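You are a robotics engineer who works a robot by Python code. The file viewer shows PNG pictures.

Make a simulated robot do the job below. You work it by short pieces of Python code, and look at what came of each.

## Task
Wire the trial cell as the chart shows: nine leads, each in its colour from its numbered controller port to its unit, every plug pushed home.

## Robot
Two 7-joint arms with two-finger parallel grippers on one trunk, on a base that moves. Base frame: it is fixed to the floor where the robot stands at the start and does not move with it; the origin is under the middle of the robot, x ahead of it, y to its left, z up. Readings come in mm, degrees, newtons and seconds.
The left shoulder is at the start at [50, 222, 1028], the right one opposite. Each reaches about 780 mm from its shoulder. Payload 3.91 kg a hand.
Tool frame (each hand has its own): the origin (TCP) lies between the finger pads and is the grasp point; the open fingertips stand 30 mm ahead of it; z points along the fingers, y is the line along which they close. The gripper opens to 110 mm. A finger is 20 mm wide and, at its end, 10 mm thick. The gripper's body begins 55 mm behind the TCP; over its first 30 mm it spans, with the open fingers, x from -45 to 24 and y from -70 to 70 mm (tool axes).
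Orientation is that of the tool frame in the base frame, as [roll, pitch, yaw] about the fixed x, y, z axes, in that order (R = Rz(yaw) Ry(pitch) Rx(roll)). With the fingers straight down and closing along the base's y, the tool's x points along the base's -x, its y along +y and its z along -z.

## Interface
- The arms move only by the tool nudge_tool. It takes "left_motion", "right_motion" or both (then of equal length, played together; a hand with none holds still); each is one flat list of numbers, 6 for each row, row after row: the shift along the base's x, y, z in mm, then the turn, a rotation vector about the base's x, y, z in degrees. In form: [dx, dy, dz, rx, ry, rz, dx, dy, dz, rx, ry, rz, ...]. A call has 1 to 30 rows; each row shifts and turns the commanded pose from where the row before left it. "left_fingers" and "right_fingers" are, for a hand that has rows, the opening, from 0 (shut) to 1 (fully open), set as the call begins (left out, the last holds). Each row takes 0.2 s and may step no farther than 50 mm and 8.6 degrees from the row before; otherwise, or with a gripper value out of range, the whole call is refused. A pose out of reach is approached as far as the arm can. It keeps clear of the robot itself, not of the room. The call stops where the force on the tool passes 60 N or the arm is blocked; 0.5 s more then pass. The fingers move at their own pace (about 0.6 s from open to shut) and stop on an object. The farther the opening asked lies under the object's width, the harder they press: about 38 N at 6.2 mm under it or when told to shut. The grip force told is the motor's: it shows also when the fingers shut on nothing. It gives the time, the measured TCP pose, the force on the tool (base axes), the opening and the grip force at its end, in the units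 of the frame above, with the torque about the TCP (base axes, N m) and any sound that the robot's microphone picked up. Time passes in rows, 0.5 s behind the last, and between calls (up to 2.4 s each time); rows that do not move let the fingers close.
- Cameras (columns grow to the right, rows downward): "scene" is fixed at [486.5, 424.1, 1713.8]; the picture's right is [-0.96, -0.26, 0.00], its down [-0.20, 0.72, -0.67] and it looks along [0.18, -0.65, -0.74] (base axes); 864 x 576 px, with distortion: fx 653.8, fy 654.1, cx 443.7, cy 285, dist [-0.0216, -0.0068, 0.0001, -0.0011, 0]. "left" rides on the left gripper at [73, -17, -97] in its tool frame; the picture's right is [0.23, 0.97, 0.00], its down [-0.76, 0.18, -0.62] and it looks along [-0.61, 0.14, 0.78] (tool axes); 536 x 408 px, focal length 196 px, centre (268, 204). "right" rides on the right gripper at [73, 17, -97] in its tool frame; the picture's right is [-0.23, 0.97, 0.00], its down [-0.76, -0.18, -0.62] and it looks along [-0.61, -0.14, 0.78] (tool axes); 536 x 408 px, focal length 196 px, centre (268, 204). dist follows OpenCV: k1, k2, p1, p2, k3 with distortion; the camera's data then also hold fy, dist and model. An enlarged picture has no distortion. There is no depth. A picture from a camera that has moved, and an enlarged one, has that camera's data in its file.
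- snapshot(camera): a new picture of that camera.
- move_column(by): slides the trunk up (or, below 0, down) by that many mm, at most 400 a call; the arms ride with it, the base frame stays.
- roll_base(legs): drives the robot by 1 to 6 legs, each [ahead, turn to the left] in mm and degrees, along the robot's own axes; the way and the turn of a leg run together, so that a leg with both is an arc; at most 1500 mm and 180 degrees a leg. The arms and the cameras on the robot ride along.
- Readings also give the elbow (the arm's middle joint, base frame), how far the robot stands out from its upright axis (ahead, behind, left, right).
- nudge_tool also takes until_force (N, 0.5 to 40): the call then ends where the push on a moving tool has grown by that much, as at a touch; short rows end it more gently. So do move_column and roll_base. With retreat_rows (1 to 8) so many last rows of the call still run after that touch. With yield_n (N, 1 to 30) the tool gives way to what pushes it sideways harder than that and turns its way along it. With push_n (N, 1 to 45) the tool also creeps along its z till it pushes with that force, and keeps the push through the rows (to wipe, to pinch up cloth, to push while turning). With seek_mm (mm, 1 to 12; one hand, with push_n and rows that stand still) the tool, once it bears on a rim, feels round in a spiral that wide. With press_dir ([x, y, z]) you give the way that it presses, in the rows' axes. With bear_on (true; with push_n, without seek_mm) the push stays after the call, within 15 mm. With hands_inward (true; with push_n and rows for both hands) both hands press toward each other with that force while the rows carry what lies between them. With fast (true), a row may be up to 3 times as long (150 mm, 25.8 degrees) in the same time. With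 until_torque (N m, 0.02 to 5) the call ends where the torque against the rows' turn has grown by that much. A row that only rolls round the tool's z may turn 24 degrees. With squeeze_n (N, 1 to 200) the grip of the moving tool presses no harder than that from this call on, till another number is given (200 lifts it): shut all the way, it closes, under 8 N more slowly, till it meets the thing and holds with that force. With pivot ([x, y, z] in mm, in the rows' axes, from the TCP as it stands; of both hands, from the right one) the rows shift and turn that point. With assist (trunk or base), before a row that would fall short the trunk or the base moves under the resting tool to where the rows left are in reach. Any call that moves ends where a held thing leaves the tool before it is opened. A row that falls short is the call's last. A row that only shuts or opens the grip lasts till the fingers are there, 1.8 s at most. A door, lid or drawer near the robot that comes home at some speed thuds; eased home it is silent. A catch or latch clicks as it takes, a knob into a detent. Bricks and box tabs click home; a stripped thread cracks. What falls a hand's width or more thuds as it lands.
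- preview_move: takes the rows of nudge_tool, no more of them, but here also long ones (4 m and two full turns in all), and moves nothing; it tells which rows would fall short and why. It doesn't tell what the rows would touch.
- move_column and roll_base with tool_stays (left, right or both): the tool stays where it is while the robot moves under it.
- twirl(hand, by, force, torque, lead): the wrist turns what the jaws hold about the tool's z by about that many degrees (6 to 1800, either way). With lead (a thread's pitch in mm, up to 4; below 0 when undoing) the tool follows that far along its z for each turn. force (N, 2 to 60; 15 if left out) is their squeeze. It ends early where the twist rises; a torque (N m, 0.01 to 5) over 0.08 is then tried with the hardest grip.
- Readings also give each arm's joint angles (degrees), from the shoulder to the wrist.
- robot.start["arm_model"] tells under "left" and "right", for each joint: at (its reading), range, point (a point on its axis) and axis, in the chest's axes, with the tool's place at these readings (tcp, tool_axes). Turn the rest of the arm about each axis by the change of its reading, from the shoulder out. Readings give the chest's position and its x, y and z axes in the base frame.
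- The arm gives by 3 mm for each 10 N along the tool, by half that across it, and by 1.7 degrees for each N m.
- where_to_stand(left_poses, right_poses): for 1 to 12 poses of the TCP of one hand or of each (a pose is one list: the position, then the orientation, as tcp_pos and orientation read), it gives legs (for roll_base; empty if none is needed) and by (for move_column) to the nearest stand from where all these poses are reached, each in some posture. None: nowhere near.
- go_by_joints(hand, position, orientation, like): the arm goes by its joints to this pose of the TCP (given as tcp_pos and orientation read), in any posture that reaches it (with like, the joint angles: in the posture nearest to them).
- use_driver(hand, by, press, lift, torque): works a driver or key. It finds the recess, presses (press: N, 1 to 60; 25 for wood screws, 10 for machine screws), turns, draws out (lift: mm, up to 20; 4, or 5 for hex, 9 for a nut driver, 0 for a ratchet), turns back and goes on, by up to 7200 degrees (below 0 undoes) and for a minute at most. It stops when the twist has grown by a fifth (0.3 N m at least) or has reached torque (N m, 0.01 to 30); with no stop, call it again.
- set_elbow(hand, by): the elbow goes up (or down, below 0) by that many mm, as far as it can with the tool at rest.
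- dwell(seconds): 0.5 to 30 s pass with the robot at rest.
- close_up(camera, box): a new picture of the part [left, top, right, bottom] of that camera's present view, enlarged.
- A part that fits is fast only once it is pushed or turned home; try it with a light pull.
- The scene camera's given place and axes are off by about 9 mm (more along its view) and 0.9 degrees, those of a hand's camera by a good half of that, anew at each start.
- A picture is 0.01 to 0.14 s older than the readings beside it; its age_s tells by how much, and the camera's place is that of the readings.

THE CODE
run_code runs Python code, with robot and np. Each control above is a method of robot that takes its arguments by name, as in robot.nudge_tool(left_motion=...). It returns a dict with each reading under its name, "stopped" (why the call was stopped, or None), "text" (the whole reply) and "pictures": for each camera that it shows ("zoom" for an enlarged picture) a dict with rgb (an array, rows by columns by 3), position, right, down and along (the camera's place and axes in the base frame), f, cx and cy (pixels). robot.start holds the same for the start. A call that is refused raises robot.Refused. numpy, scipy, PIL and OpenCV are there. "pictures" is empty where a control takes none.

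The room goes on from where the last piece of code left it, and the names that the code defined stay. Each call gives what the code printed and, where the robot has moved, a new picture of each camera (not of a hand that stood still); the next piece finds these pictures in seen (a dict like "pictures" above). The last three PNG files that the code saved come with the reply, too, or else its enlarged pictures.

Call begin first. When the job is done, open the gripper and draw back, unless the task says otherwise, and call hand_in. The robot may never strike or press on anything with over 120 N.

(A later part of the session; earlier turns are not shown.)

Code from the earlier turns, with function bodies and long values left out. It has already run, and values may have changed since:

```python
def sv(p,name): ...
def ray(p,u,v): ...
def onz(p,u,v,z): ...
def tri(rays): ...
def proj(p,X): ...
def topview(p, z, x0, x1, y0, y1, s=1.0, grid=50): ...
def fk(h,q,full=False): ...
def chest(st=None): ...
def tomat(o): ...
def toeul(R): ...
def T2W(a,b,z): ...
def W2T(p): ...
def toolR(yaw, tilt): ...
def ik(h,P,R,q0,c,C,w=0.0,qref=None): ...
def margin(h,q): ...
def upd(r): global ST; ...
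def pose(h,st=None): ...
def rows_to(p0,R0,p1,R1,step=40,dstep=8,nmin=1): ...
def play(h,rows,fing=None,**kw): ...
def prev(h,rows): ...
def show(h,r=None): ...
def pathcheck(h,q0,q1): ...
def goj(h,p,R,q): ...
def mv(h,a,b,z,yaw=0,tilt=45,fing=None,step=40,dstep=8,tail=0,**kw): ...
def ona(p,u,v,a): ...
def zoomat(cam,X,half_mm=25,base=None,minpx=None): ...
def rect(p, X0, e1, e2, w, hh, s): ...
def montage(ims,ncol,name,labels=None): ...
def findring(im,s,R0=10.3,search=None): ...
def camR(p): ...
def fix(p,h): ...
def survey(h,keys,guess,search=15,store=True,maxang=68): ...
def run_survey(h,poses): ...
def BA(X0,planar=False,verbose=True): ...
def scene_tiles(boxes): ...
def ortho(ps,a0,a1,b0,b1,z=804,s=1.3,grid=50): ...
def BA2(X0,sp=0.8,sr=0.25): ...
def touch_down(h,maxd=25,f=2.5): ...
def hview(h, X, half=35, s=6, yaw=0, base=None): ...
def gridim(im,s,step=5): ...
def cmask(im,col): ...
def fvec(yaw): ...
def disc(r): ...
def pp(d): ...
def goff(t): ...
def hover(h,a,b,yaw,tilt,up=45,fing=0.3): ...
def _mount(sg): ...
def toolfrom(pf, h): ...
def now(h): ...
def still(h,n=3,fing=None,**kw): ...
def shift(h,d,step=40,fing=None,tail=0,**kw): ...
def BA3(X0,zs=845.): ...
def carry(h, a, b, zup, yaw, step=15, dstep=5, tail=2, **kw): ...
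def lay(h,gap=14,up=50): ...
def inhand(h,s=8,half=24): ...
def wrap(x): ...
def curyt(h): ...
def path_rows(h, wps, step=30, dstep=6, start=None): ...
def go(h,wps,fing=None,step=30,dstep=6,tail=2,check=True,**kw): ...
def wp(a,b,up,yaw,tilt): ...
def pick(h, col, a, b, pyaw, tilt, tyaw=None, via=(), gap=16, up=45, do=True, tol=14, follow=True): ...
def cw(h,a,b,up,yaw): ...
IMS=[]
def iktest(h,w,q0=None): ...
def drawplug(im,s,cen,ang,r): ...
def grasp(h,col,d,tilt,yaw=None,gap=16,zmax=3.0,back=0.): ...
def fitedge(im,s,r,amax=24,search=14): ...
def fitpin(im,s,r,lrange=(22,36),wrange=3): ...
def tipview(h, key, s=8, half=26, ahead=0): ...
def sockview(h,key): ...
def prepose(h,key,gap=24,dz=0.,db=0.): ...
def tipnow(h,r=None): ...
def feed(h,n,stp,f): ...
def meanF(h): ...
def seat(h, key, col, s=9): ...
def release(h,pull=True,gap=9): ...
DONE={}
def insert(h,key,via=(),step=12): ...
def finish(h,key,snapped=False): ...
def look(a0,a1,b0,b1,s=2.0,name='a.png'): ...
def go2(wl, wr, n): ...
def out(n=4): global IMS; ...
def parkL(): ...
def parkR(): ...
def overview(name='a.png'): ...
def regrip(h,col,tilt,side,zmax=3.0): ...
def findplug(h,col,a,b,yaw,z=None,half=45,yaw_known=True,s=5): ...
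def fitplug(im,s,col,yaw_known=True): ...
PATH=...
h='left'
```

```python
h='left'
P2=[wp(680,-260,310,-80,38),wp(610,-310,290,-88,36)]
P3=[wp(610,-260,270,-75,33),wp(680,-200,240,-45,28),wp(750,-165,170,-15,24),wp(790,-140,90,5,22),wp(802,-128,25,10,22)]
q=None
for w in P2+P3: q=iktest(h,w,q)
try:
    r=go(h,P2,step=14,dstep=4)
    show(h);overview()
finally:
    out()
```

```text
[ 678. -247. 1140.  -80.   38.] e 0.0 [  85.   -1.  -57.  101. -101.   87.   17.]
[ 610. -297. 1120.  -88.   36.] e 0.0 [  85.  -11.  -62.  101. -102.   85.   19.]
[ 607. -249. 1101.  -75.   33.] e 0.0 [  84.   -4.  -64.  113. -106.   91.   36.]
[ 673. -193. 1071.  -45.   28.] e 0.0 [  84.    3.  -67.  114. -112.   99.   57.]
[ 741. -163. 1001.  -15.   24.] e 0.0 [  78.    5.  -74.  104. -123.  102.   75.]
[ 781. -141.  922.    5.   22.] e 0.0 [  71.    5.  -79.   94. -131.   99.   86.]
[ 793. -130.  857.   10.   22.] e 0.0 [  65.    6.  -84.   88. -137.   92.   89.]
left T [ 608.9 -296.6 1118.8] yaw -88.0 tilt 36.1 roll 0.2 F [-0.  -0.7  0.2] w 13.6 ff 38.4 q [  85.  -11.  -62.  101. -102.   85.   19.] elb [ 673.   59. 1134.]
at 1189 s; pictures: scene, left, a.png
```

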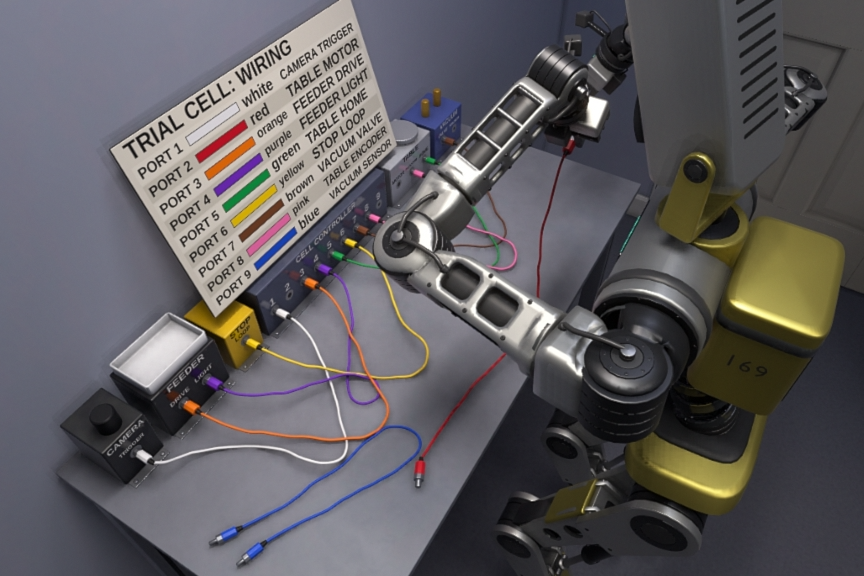

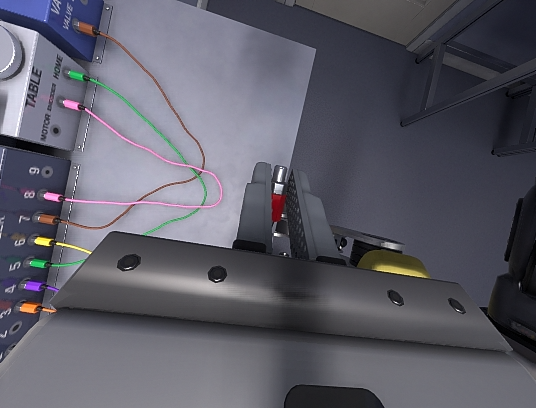

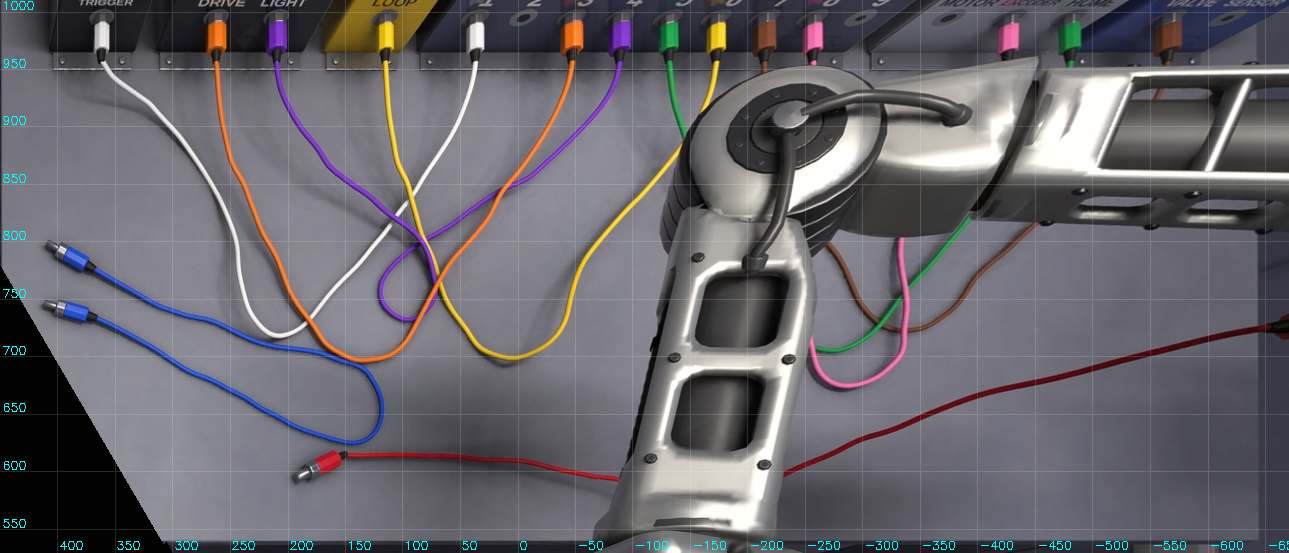

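```python
h='left'
try:
    go('right',[wp(690,-700,200,0,30)],step=40)
    r=go(h,[wp(625,-350,300,-88,38),wp(635,-395,305,-88,40)],step=10,dstep=4)
    show(h);overview()
finally:
    out()
```

```text
left T [ 635.9 -381.5 1134.4] yaw -88.1 tilt 39.8 roll -0.2 F [ 0.6  0.3 -0.6] w 13.6 ff 38.3 q [ 95. -20. -69.  80. -97.  71.  11.] elb [ 658.    8. 1179.]
at 1193 s; pictures: scene, right, left, a.png
```

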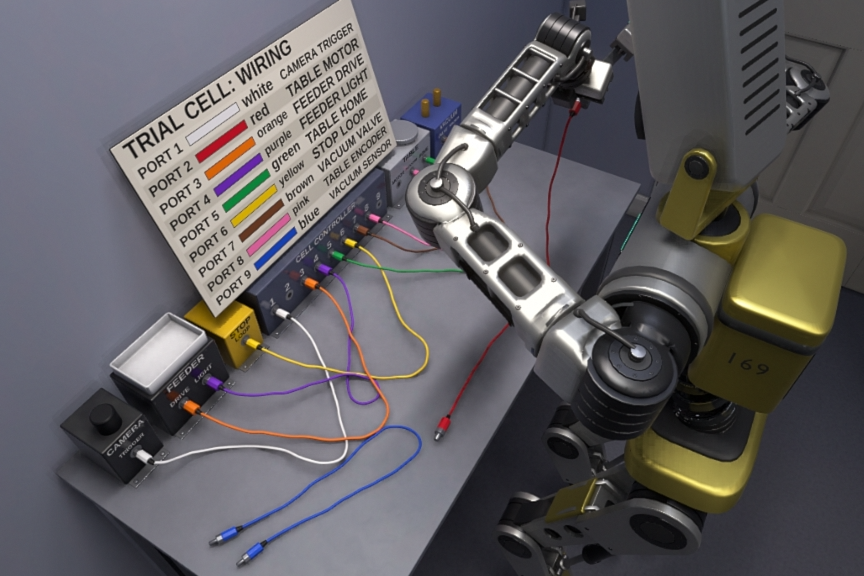

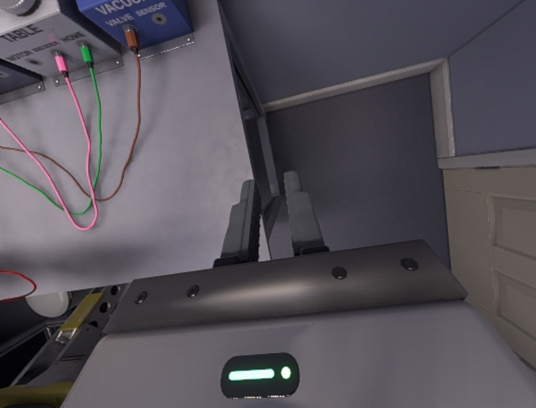

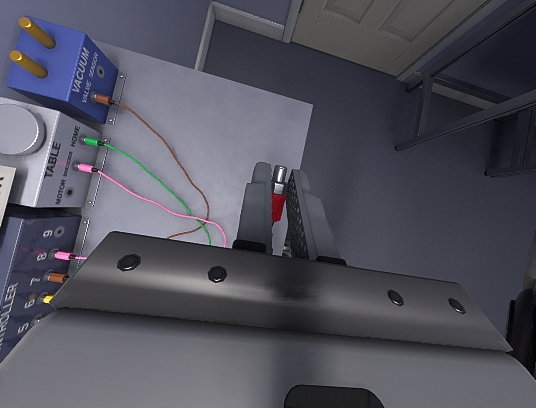

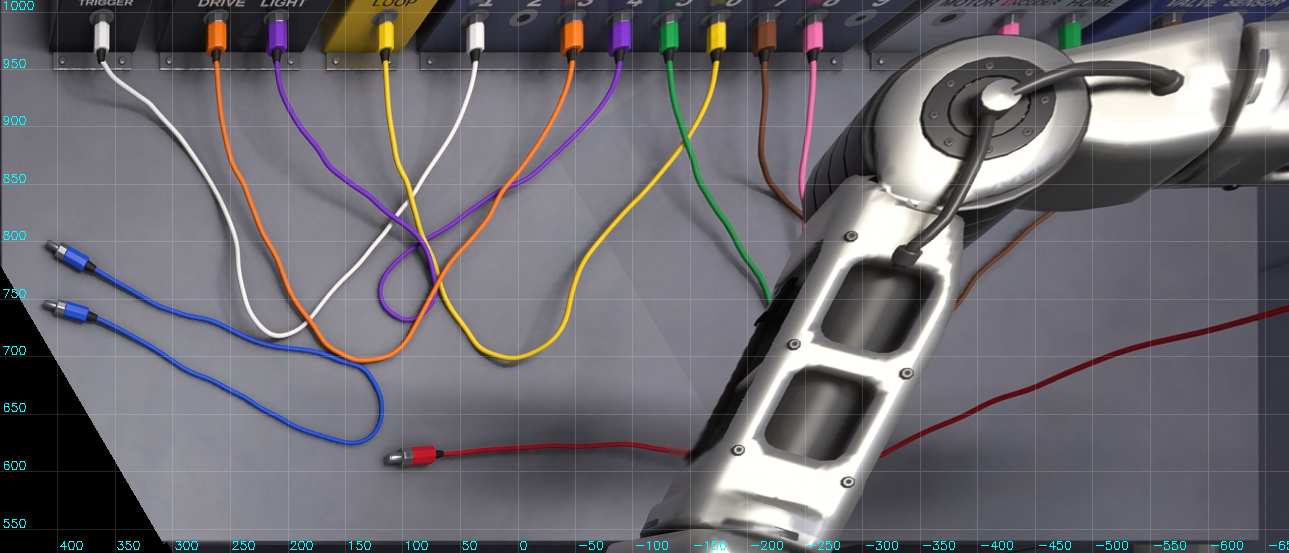

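```python
h='left'
try:
    r=go(h,[wp(640,-290,275,-75,35),wp(700,-210,235,-45,28),wp(765,-165,160,-15,24)],step=14,dstep=4)
    show(h);overview()
finally:
    out()
```

```text
left T [ 756.2 -162.8  991.1] yaw -15.3 tilt 24.2 roll -0.2 F [0.6 0.2 0.3] w 13.6 ff 38.1 q [  90.    7.  -86.  102. -114.   89.   78.] elb [ 682.  146. 1145.]
at 1198 s; pictures: scene, left, a.png
```

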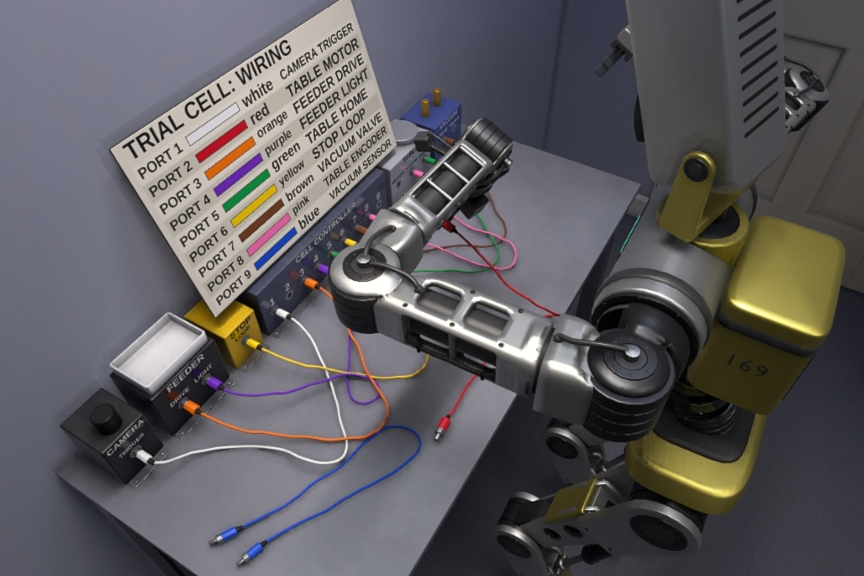

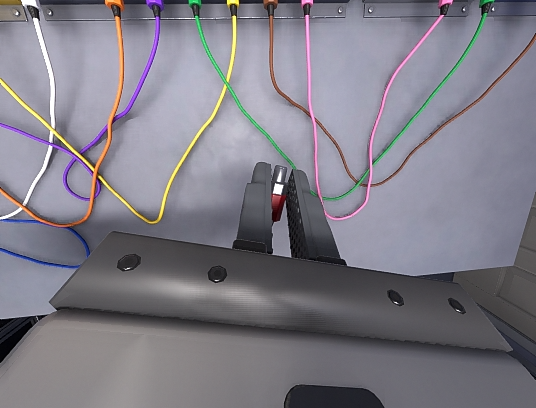

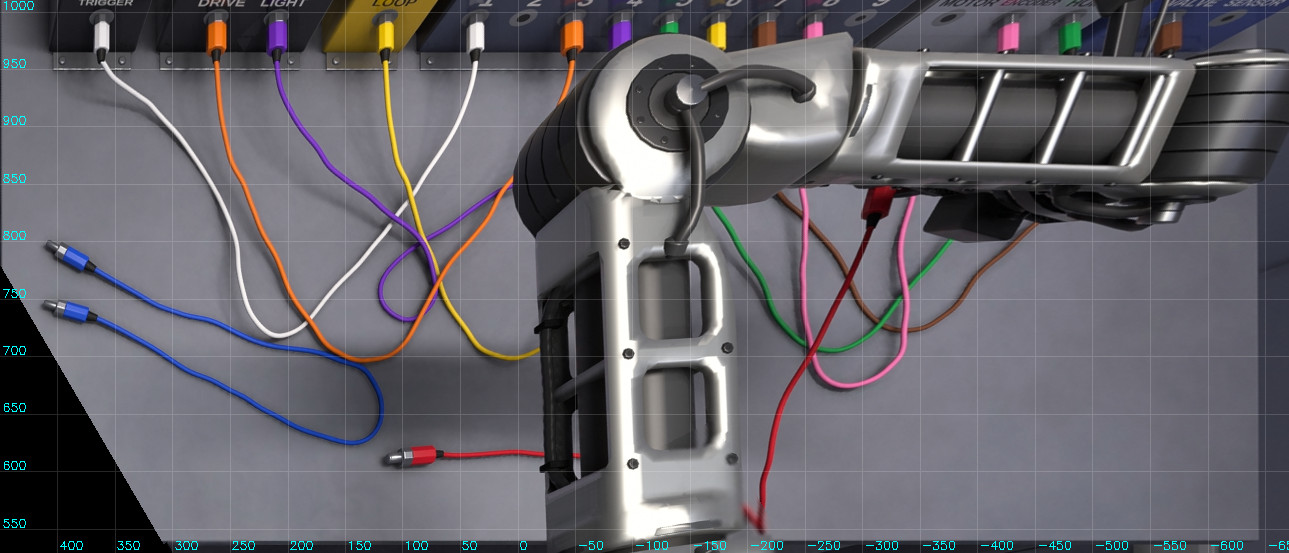

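```python
h='left'
try:
    r=go(h,[wp(805,-140,90,0,22),wp(815,-126,25,8,22)],step=12,dstep=4)
    lay(h,gap=12,up=70)
    go(h,[wp(770,50,190,10,30),wp(700,330,180,40,30)],step=45,dstep=8)
    overview()
finally:
    out()
```

```text
laid True corner 0.1
at 1211 s; pictures: scene, left, a.png
```

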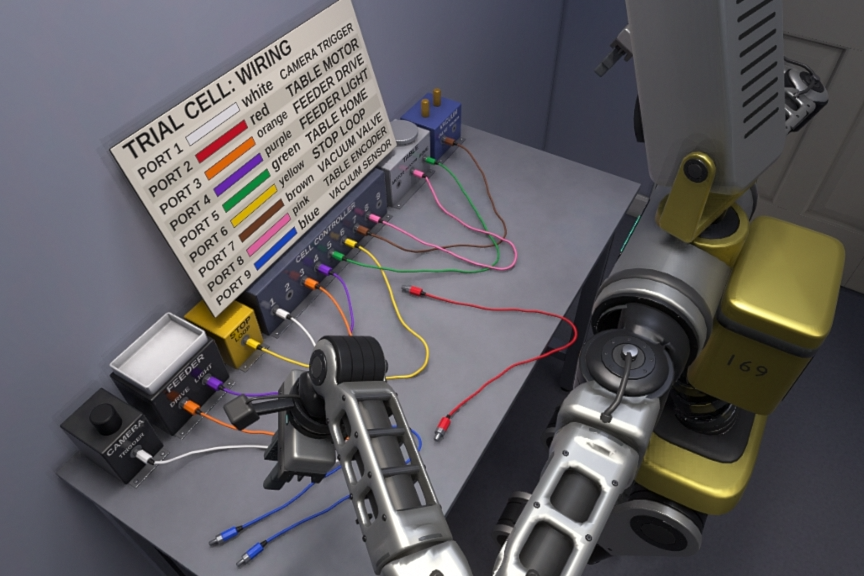

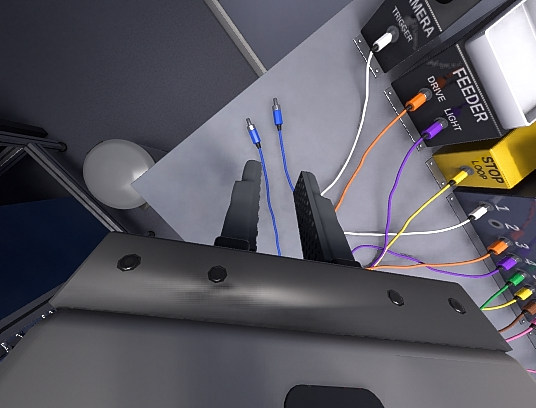

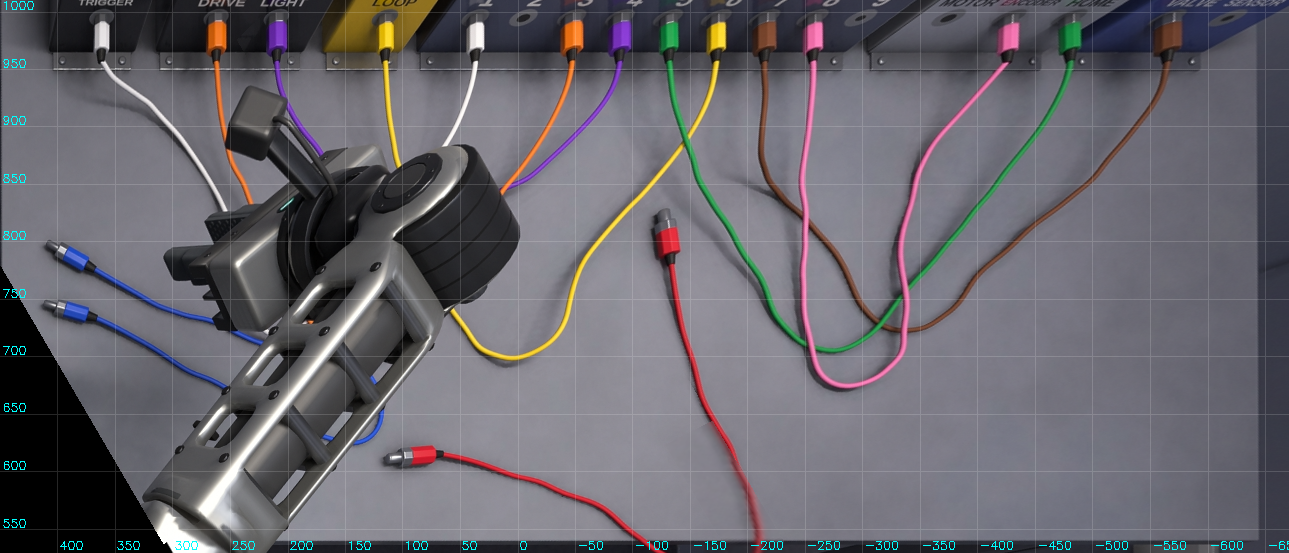

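```python
h='right'
try:
    go('left',[wp(650,520,180,0,30)],step=45,dstep=8)
    d=pick(h,'red',798,-125,6,35,via=[wp(760,-450,190,0,35),wp(790,-200,140,5,35)],gap=12,up=45)
    IMS.append(inhand(h))
finally:
    out()
```

```text
{'a': 797.5, 'b': -127.7, 'z': 807.5, 'yaw': 8.4, 'wid': 15.6, 'len': 20.7}
touch True corner above table 1.0
right T [ 785.6 -129.4  831.5] yaw 8.4 tilt 34.8 roll 0.2 F [ 0.3 -0.3 -0.1] w 13.6 ff 38.2 q [  86.   21. -117.  109. -142.   67.  101.] elb [ 676. -404. 1114.] 
in hand: body ahead 12.2 (plan 12.3) lat -0.1 dz 23.6 edges 7.3 7.5
at 1224 s; pictures: scene, right, left, b.png
```

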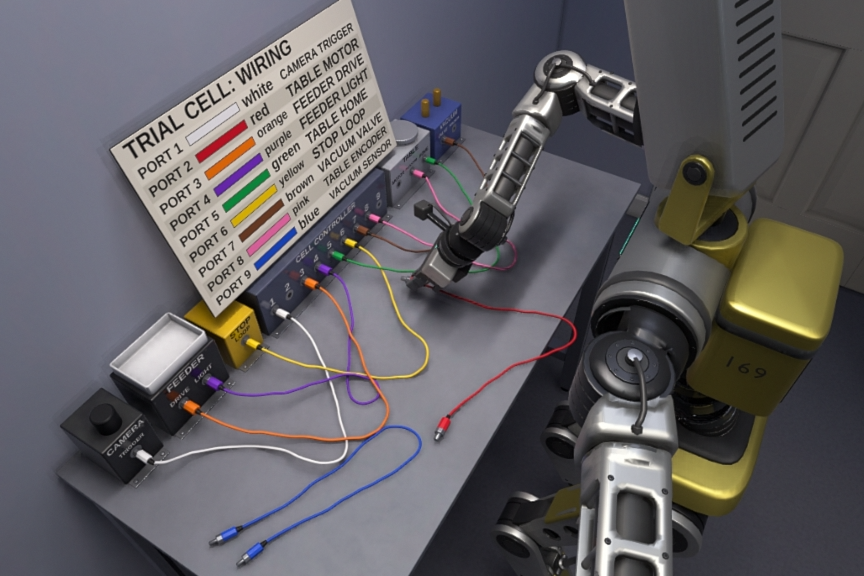

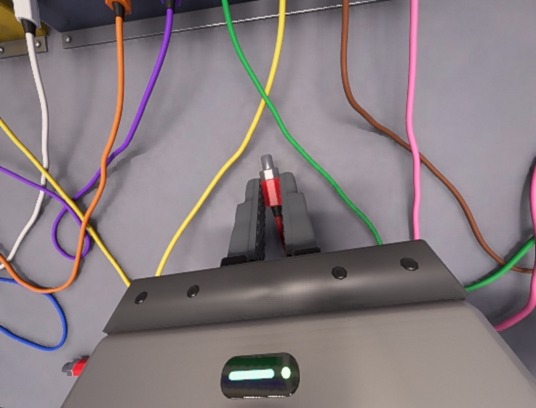

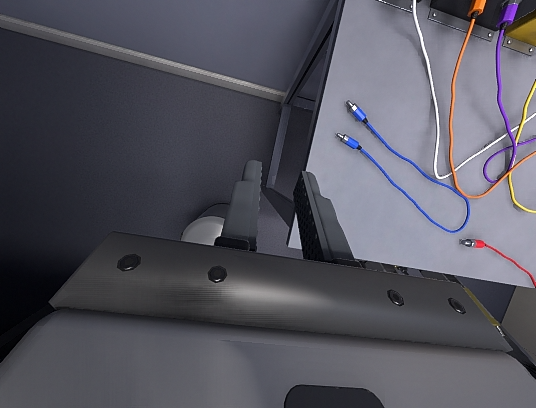

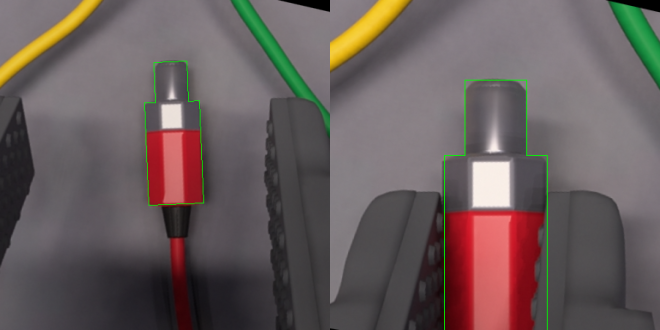

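```python
h='right'
try:
    go(h,[cw(h,805,-130,75,6),cw(h,850,-190,110,0),cw(h,870,-280,105,0),cw(h,880,-328,85,0)],step=16,dstep=5)
    insert(h,'tm')
    print(DONE)
    parkR(); overview()
finally:
    out()
```

```text
socket [ 965.9 -333.   846.5] [ 966.4 -332.8  845. ] r 4.8 sc 11.7 tip [ 941.7 -332.8  845.5] [ 941.6 -332.8  845.5] z 845.5
feed stop=True depth 6.1 b -333.9 z 845.0 F [-1.5 -0.1 -0.6] M [0.0, 0.03, 0.03] []
feed stop=False depth 12.8 b -332.9 z 844.9 F [-16.6   0.8   2. ] M [0.02, 0.31, 0.01] ['heard: snap']
F0 1.7 test pull stop=True depth 12.8 -> 11.4 [ 0.2  1.6 -0.9] None
{'vv': 'brown', 'p7': 'brown', 'p8': 'pink', 'p1': 'white', 'p4': 'purple', 'p6': 'yellow', 'fl': 'purple', 'stop': 'yellow', 'te': 'pink', 'cam': 'white', 'fd': 'orange', 'p3': 'orange', 'p5': 'green', 'th': 'green', 'tm': 'red'}
at 1250 s; pictures: scene, right, a.png, b.png
```

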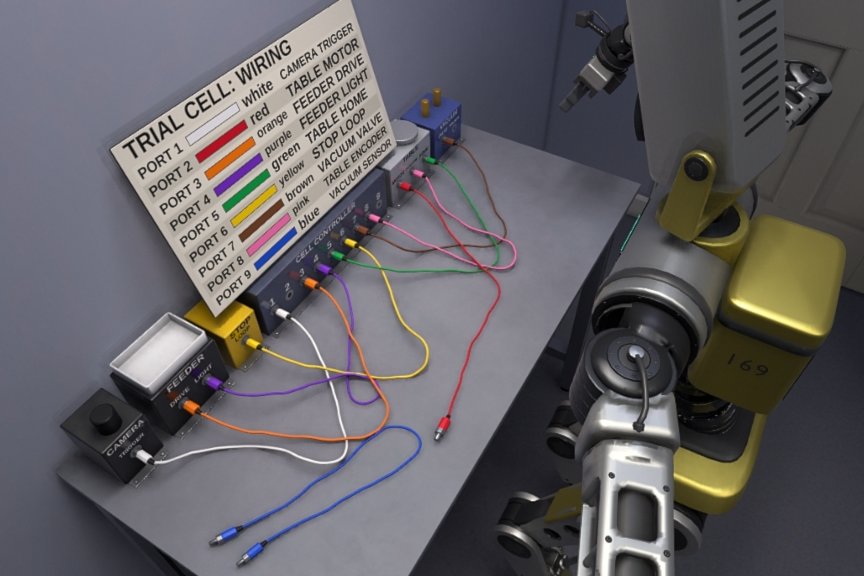

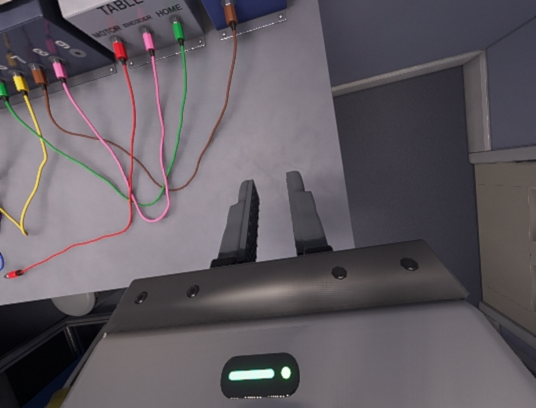

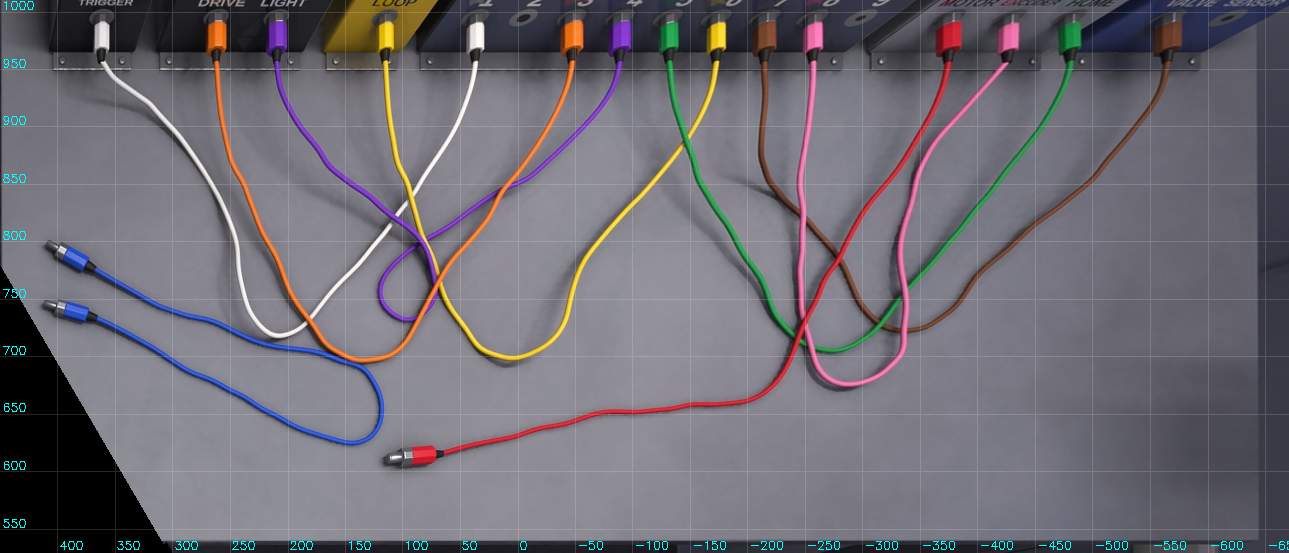

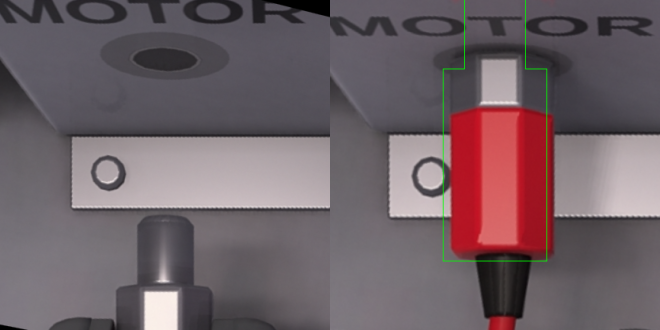

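```python
for h in ['left','right']:
    print(h)
    for t in (30,35):
        q=None
        for w in [wp(700,200 if h=='left' else -100,120,60,t),wp(613,87,45,95,t),wp(613,87,0,95,t),wp(700,80,100,60,t),wp(800,50,110,20,t),wp(947,20,40,0,t),wp(900,20,90,0,t)]:
            q=iktest(h,w,q)
```

```text
left
[695. 191. 951.  60.  30.] e 0.0 [  81.   60.  -88.  134. -120.  109.  129.]
[614.  76. 876.  95.  30.] e 60.4 [  65.   40.  -88.  123. -114.  114.  171.]
[614.  76. 831.  95.  30.] e 47.0 [  55.   38.  -86.  120. -124.  114.  171.]
[695.  71. 931.  60.  30.] e 0.0 [  82.   33.  -93.  126. -115.  114.  149.]
[790.  46. 941.  20.  30.] e 0.0 [  88.   37.  -97.  117. -124.   89.  101.]
[936.  20. 871.   0.  30.] e 0.0 [  81.   24.  -98.   77. -122.   61.   63.]
[889.  20. 921.   0.  30.] e 0.0 [  87.   31.  -97.   94. -122.   69.   70.]
[694. 189. 950.  60.  35.] e 0.1 [ -46.  146.   29.  135. -106.   72.  150.]
[614.  75. 875.  95.  35.] e 96.8 [-65. 146.  47. 126. -85.  82. 171.]
[614.  75. 830.  95.  35.] e 115.4 [-65. 146.  40. 126. -89.  75. 171.]
[694.  69. 930.  60.  35.] e 49.0 [ -65.  146.   56.  132. -104.   88.  154.]
[788.  46. 940.  20.  35.] e 26.3 [ -65.  146.   54.  123. -120.   69.  115.]
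[935.  20. 870.   0.  35.] e 104.2 [ -65.  146.   42.  103. -120.   35.   86.]
[888.  20. 920.   0.  35.] e 57.2 [ -65.  146.   48.  108. -119.   45.   87.]
right
[ 695. -109.  951.   60.   30.] e 0.0 [  90.   37.  -97.  129. -113.   60.   39.]
[614.  76. 876.  95.  30.] e 0.0 [  80.    0. -102.  103. -110.   51.   14.]
[614.  76. 831.  95.  30.] e 0.0 [  75.   -0. -106.   99. -114.   48.   13.]
[695.  71. 931.  60.  30.] e 0.0 [  84.    0.  -95.  101. -118.   65.   47.]
[790.  46. 941.  20.  30.] e 0.0 [  86.   -4.  -93.   85. -123.   77.   75.]
[936.  20. 871.   0.  30.] e 0.0 [  77.  -20.  -94.   30. -123.   63.   61.]
[889.  20. 921.   0.  30.] e 0.0 [  83.  -10.  -93.   58. -124.   75.   75.]
[ 694. -111.  950.   60.   35.] e 0.0 [  87.   40.  -97.  131. -119.   56.   40.]
[614.  75. 875.  95.  35.] e 0.0 [  78.    3. -102.  105. -113.   47.   14.]
[614.  75. 830.  95.  35.] e 0.0 [  73.    3. -106.  101. -118.   43.   13.]
[694.  69. 930.  60.  35.] e 0.0 [  80.    3.  -94.  104. -126.   64.   49.]
[788.  46. 940.  20.  35.] e 0.0 [  81.   -3.  -91.   89. -132.   80.   76.]
[935.  20. 870.   0.  35.] e 0.0 [  75.  -17.  -92.   39. -133.   64.   68.]
[888.  20. 920.   0.  35.] e 0.0 [  80.   -9.  -91.   63. -133.   77.   78.]
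at 1250 s; pictures: none, as the robot has not moved
```

```python
r=upd(robot.move_column(by=-70));print(r['stopped'],chest()[0]);show('left');show('right')
h='right'
for t in (33,38):
    q=None
    for w in [wp(740,-350,160,20,t),wp(690,-100,120,60,t),wp(613,87,45,95,t),wp(613,87,0,95,t),wp(700,80,100,60,t),wp(800,50,110,20,t),wp(950,20,40,0,t),wp(900,20,90,0,t)]:
        q=iktest(h,w,q)
```

```text
None [ 297.8 -182.9 1080.4]
left T [638.8 518.4 941.7] yaw 0.6 tilt 30.2 roll -0.3 F [-0.7 -1.  -0.4] w 26.7 ff 0.0 q [ 94. 113. -88.  95. -81.  68. -20.] elb [ 279.  406. 1076.] 
right T [ 690.5 -541.   960.3] yaw -0.2 tilt 30.0 roll 0.3 F [ 0.2  0.7 -0.1] w 23.4 ff 0.0 q [ 117.  109. -101.  125.  -98.   78.   18.] elb [ 330. -605. 1044.] 
[ 729. -354.  991.   20.   33.] e 0.0 [ 116.   82. -100.  135.  -96.   71.   36.]
[ 684. -110.  951.   60.   33.] e 0.0 [ 104.   39.  -97.  132. -102.   57.   40.]
[614.  75. 876.  95.  33.] e 0.0 [  91.    2. -100.  108. -100.   48.   16.]
[614.  75. 831.  95.  33.] e 0.0 [  87.    1. -105.  106. -107.   45.   17.]
[694.  70. 931.  60.  33.] e 0.0 [  98.    2.  -95.  104. -108.   60.   50.]
[789.  46. 941.  20.  33.] e 0.0 [ 101.   -4.  -97.   88. -112.   74.   78.]
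[938.  20. 871.   0.  33.] e 0.0 [  89.  -16. -101.   41. -113.   66.   67.]
[888.  20. 921.   0.  33.] e 0.0 [  96.   -9.  -99.   63. -112.   75.   78.]
[ 727. -355.  990.   20.   38.] e 0.0 [ 115.   85. -101.  138. -100.   67.   37.]
[ 683. -112.  950.   60.   38.] e 0.0 [ 103.   42.  -98.  135. -108.   53.   43.]
[614.  74. 875.  95.  38.] e 0.0 [  90.    5. -101.  110. -104.   43.   17.]
[614.  74. 830.  95.  38.] e 0.0 [  85.    4. -105.  108. -111.   40.   18.]
[693.  68. 930.  60.  38.] e 0.0 [  95.    4.  -94.  108. -116.   59.   54.]
[787.  45. 940.  20.  38.] e 0.0 [  97.   -2.  -95.   92. -121.   76.   82.]
[937.  20. 870.   0.  38.] e 0.0 [  87.  -14. -100.   48. -123.   66.   73.]
[887.  20. 920.   0.  38.] e 0.0 [  94.   -8.  -97.   67. -121.   77.   82.]
at 1251 s; pictures: scene, right, left
```

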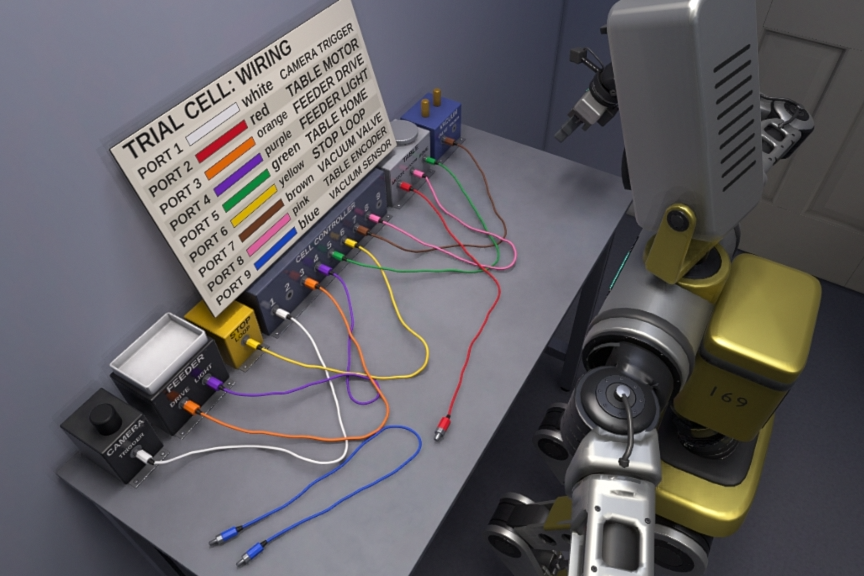

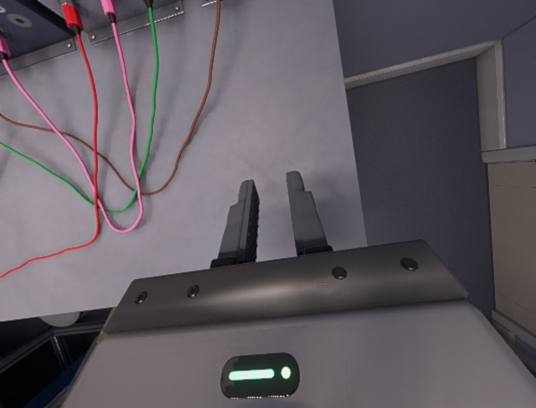

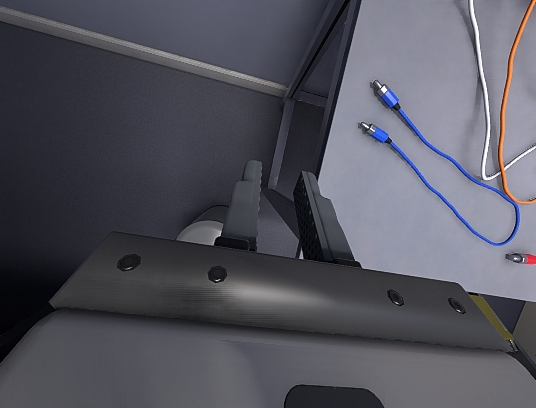

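```python
h='right'
try:
    d=pick(h,'red',613,87,95,40,via=[wp(780,-380,150,15,36),wp(750,-120,130,55,40),wp(650,50,90,90,40)],gap=12,up=45)
    IMS.append(inhand(h))
finally:
    out()
```

```text
{'a': 614.1, 'b': 86.4, 'z': 807.5, 'yaw': 95.2, 'wid': 15.6, 'len': 21.1}
touch True corner above table 0.3
right T [614.2  73.8 829.3] yaw 95.4 tilt 40.0 roll -0.1 F [-0.2  0.7 -0.1] w 13.5 ff 38.3 q [  87.    4. -108.  109. -111.   35.   19.] elb [ 686. -317. 1058.] 
in hand: body ahead 13.2 (plan 14.0) lat 0.1 dz 22.2 edges 7.4 7.5
at 1263 s; pictures: scene, right, b.png
```

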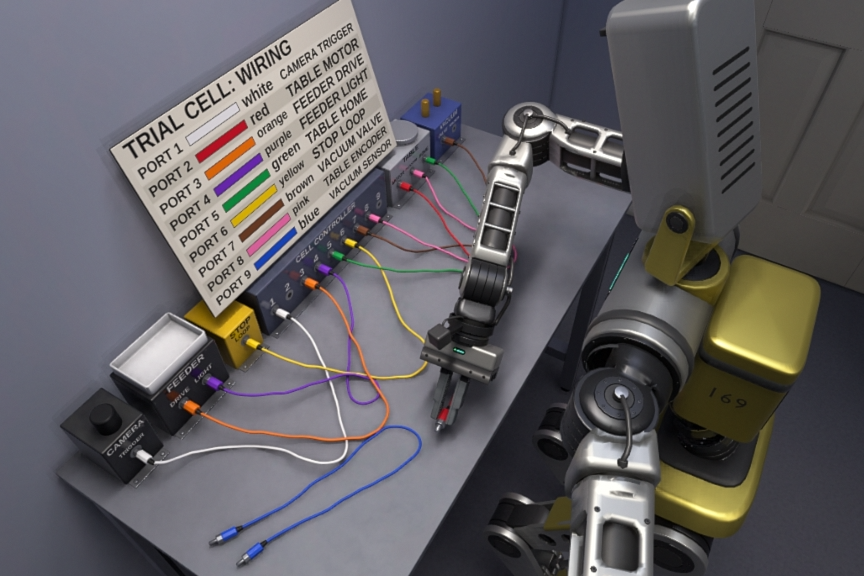

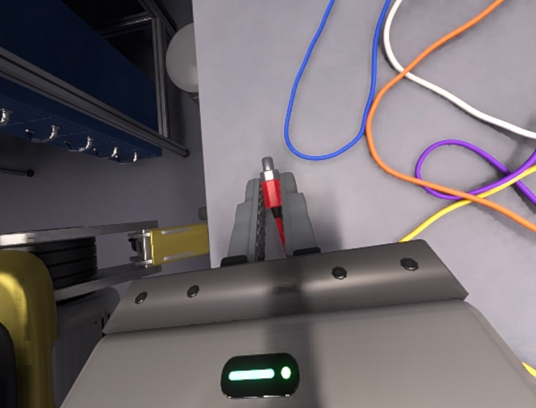

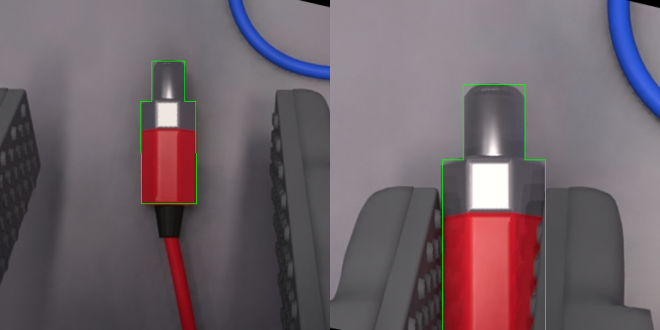

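```python
h='right'
try:
    go(h,[cw(h,650,80,75,80),cw(h,740,60,115,45),cw(h,820,35,115,12),cw(h,870,22,95,0)],step=18,dstep=5)
    insert(h,'p2')
    print(DONE)
    go(h,[wp(820,-100,170,0,35)],step=40);parkR(); overview()
finally:
    out()
```

```text
socket [965.8  19.3 843.4] [965.1  19.1 845. ] r 5.0 sc 11.6 tip [941.7  19.4 844.6] [941.6  19.5 844.6] z 844.7
feed stop=True depth 6.7 b 19.4 z 844.9 F [-0.5 -0.7  0.7] M [0.01, 0.05, 0.01] []
feed stop=False depth 11.9 b 20.1 z 844.8 F [-17.6  -3.1  -1.7] M [-0.06, 0.33, -0.1] ['heard: snap']
F0 -0.4 test pull stop=True depth 11.9 -> 11.8 [ 0.4  1.1 -0.8] None
{'vv': 'brown', 'p7': 'brown', 'p8': 'pink', 'p1': 'white', 'p4': 'purple', 'p6': 'yellow', 'fl': 'purple', 'stop': 'yellow', 'te': 'pink', 'cam': 'white', 'fd': 'orange', 'p3': 'orange', 'p5': 'green', 'th': 'green', 'tm': 'red', 'p2': 'red'}
at 1292 s; pictures: scene, right, a.png, b.png
```

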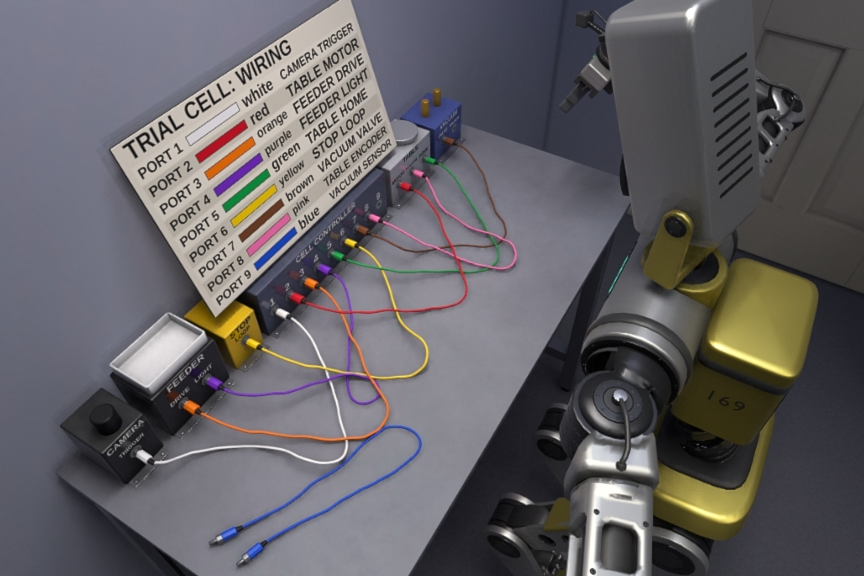

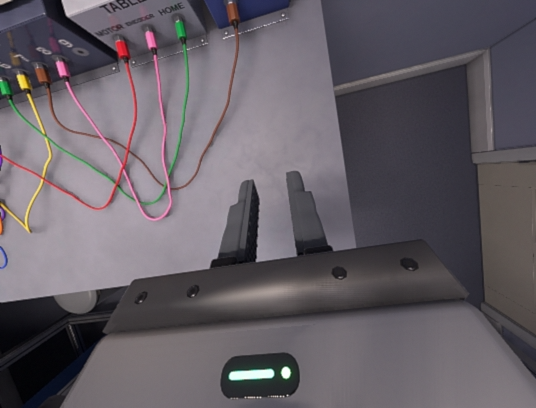

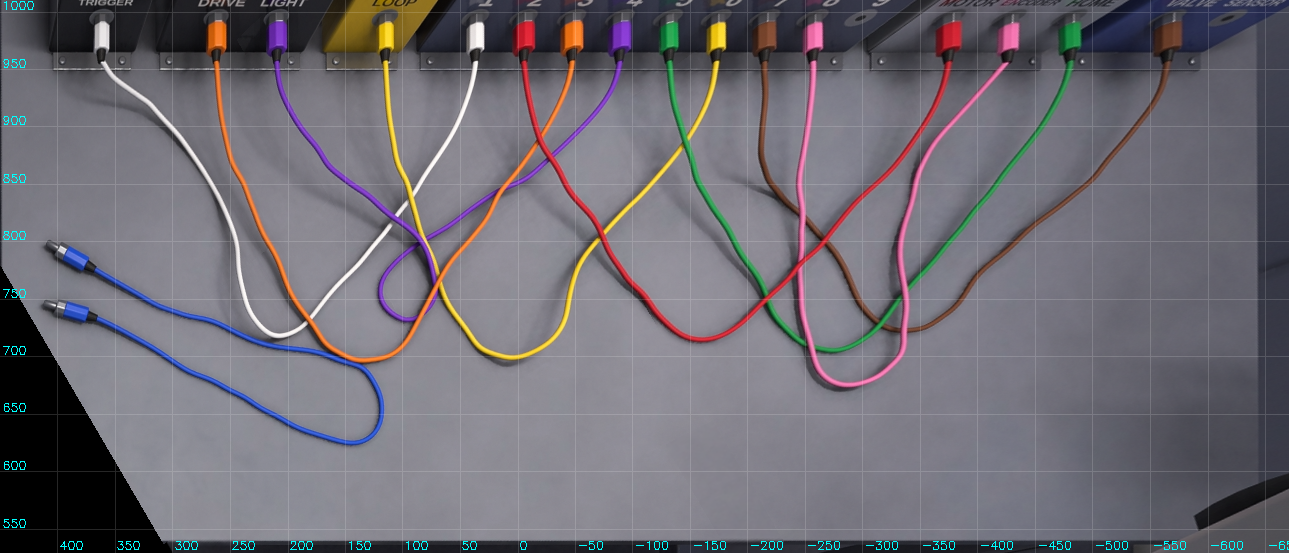

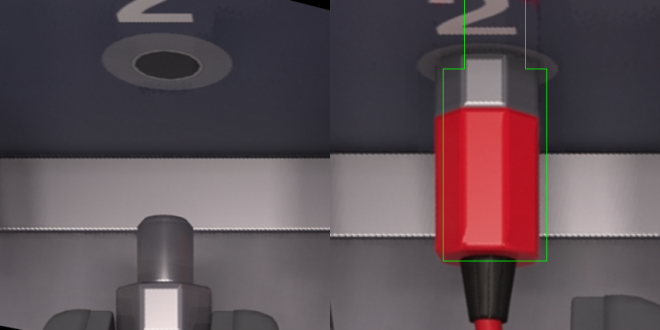

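```python
r=upd(robot.move_column(by=70));print(r['stopped'],chest()[0])
h='left';q=None
for w in [wp(741,388,45,72,22),wp(741,388,0,72,22),wp(603,395,30,90,22),wp(603,395,0,90,22),wp(786,387,0,60,22),wp(652,395,0,88,22)]:
    q=iktest(h,w,q)
try:
    d=pick(h,'blue',740,385,72,22,via=[wp(720,420,130,55,22)],gap=12,up=45)
    go(h,[cw(h,670,397,22,82),cw(h,603,395,18,90)],step=12,dstep=4)
    lay(h,gap=12,up=70)
    go(h,[wp(720,480,150,55,22)],step=40,dstep=8)
    overview()
finally:
    out()
```

```text
None [ 298.  -182.9 1145.6]
[738. 380. 877.  72.  22.] e 0.0 [  78.   78.  -94.  104. -118.   79.  102.]
[738. 380. 832.  72.  22.] e 0.0 [  74.   75.  -97.  100. -121.   73.  105.]
[603. 386. 862.  90.  22.] e 0.0 [  73.   97.  -98.  124. -122.   80.  123.]
[603. 386. 832.  90.  22.] e 0.0 [  70.   95. -101.  121. -126.   75.  127.]
[782. 380. 832.  60.  22.] e 0.0 [  76.   71.  -98.   92. -120.   67.   91.]
[652. 386. 832.  88.  22.] e 0.0 [  73.   87. -101.  113. -123.   76.  123.]
{'a': 736.8, 'b': 383.9, 'z': 806.0, 'yaw': 73.4, 'wid': 13.0, 'len': 20.9}
touch True corner above table 0.3
left T [733.1 376.5 831.9] yaw 73.1 tilt 21.6 roll 0.1 F [-0.8 -0.1  0.9] w 10.7 ff 38.1 q [  70.   76.  -93.  101. -122.   74.  107.] elb [ 467.  411. 1116.] 
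laid True corner -1.3
at 1314 s; pictures: scene, right, left, a.png, b.png
```

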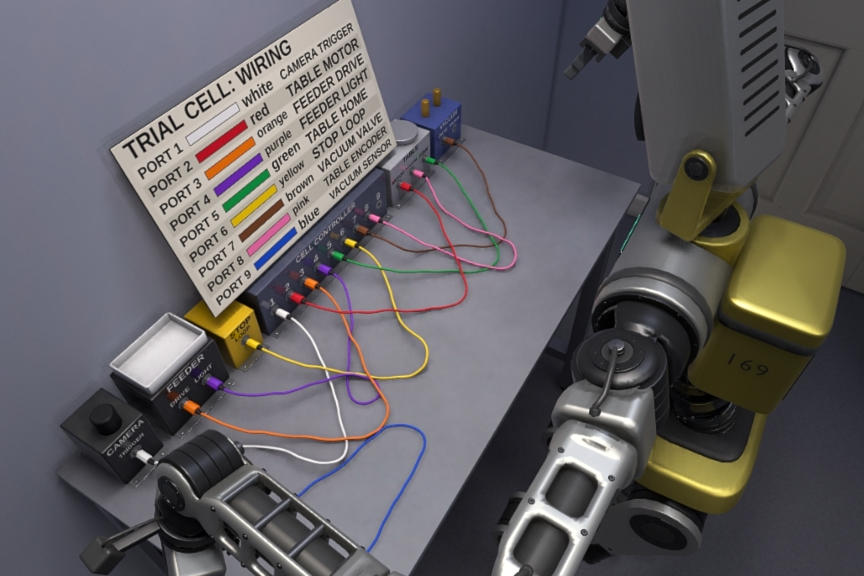

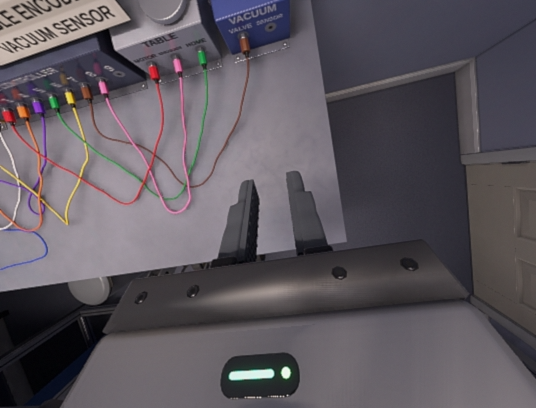

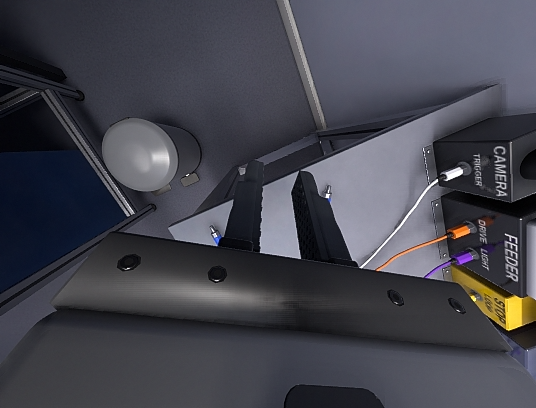

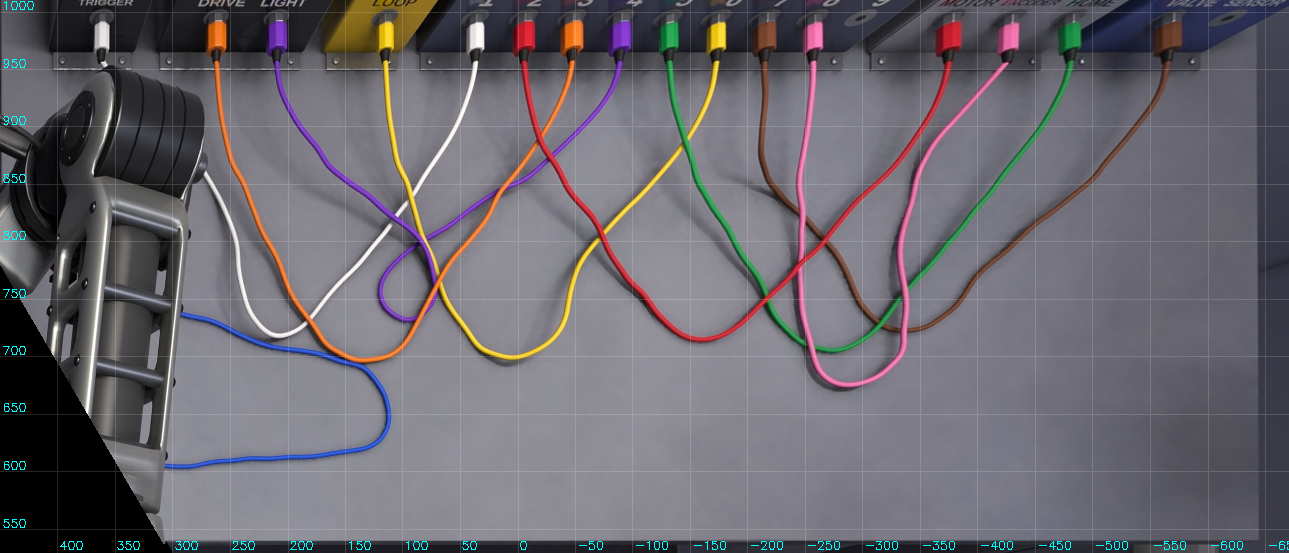

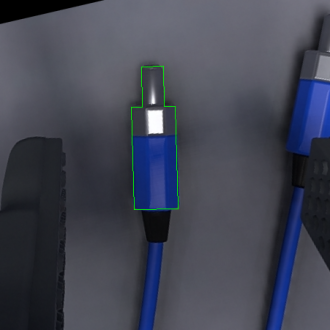

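```python
h='left'
try:
    d=pick(h,'blue',782,383,60,22,gap=12,up=45)
    go(h,[cw(h,720,397,22,75),cw(h,657,400,18,90)],step=12,dstep=4)
    lay(h,gap=12,up=70)
    go(h,[wp(660,440,150,40,20),wp(660,330,130,0,15)],step=40,dstep=8)
    overview()
finally:
    out()
```

```text
{'a': 782.3, 'b': 383.3, 'z': 806.0, 'yaw': 61.0, 'wid': 13.4, 'len': 20.9}
touch True corner above table 0.6
left T [778.1 378.6 831.7] yaw 60.6 tilt 22.1 roll -0.1 F [ 0.2 -0.5  0.3] w 11.3 ff 38.2 q [  64.   71.  -84.   93. -123.   71.   91.] elb [ 482.  404. 1102.] 
laid True corner -0.3
at 1335 s; pictures: scene, left, a.png, b.png
```

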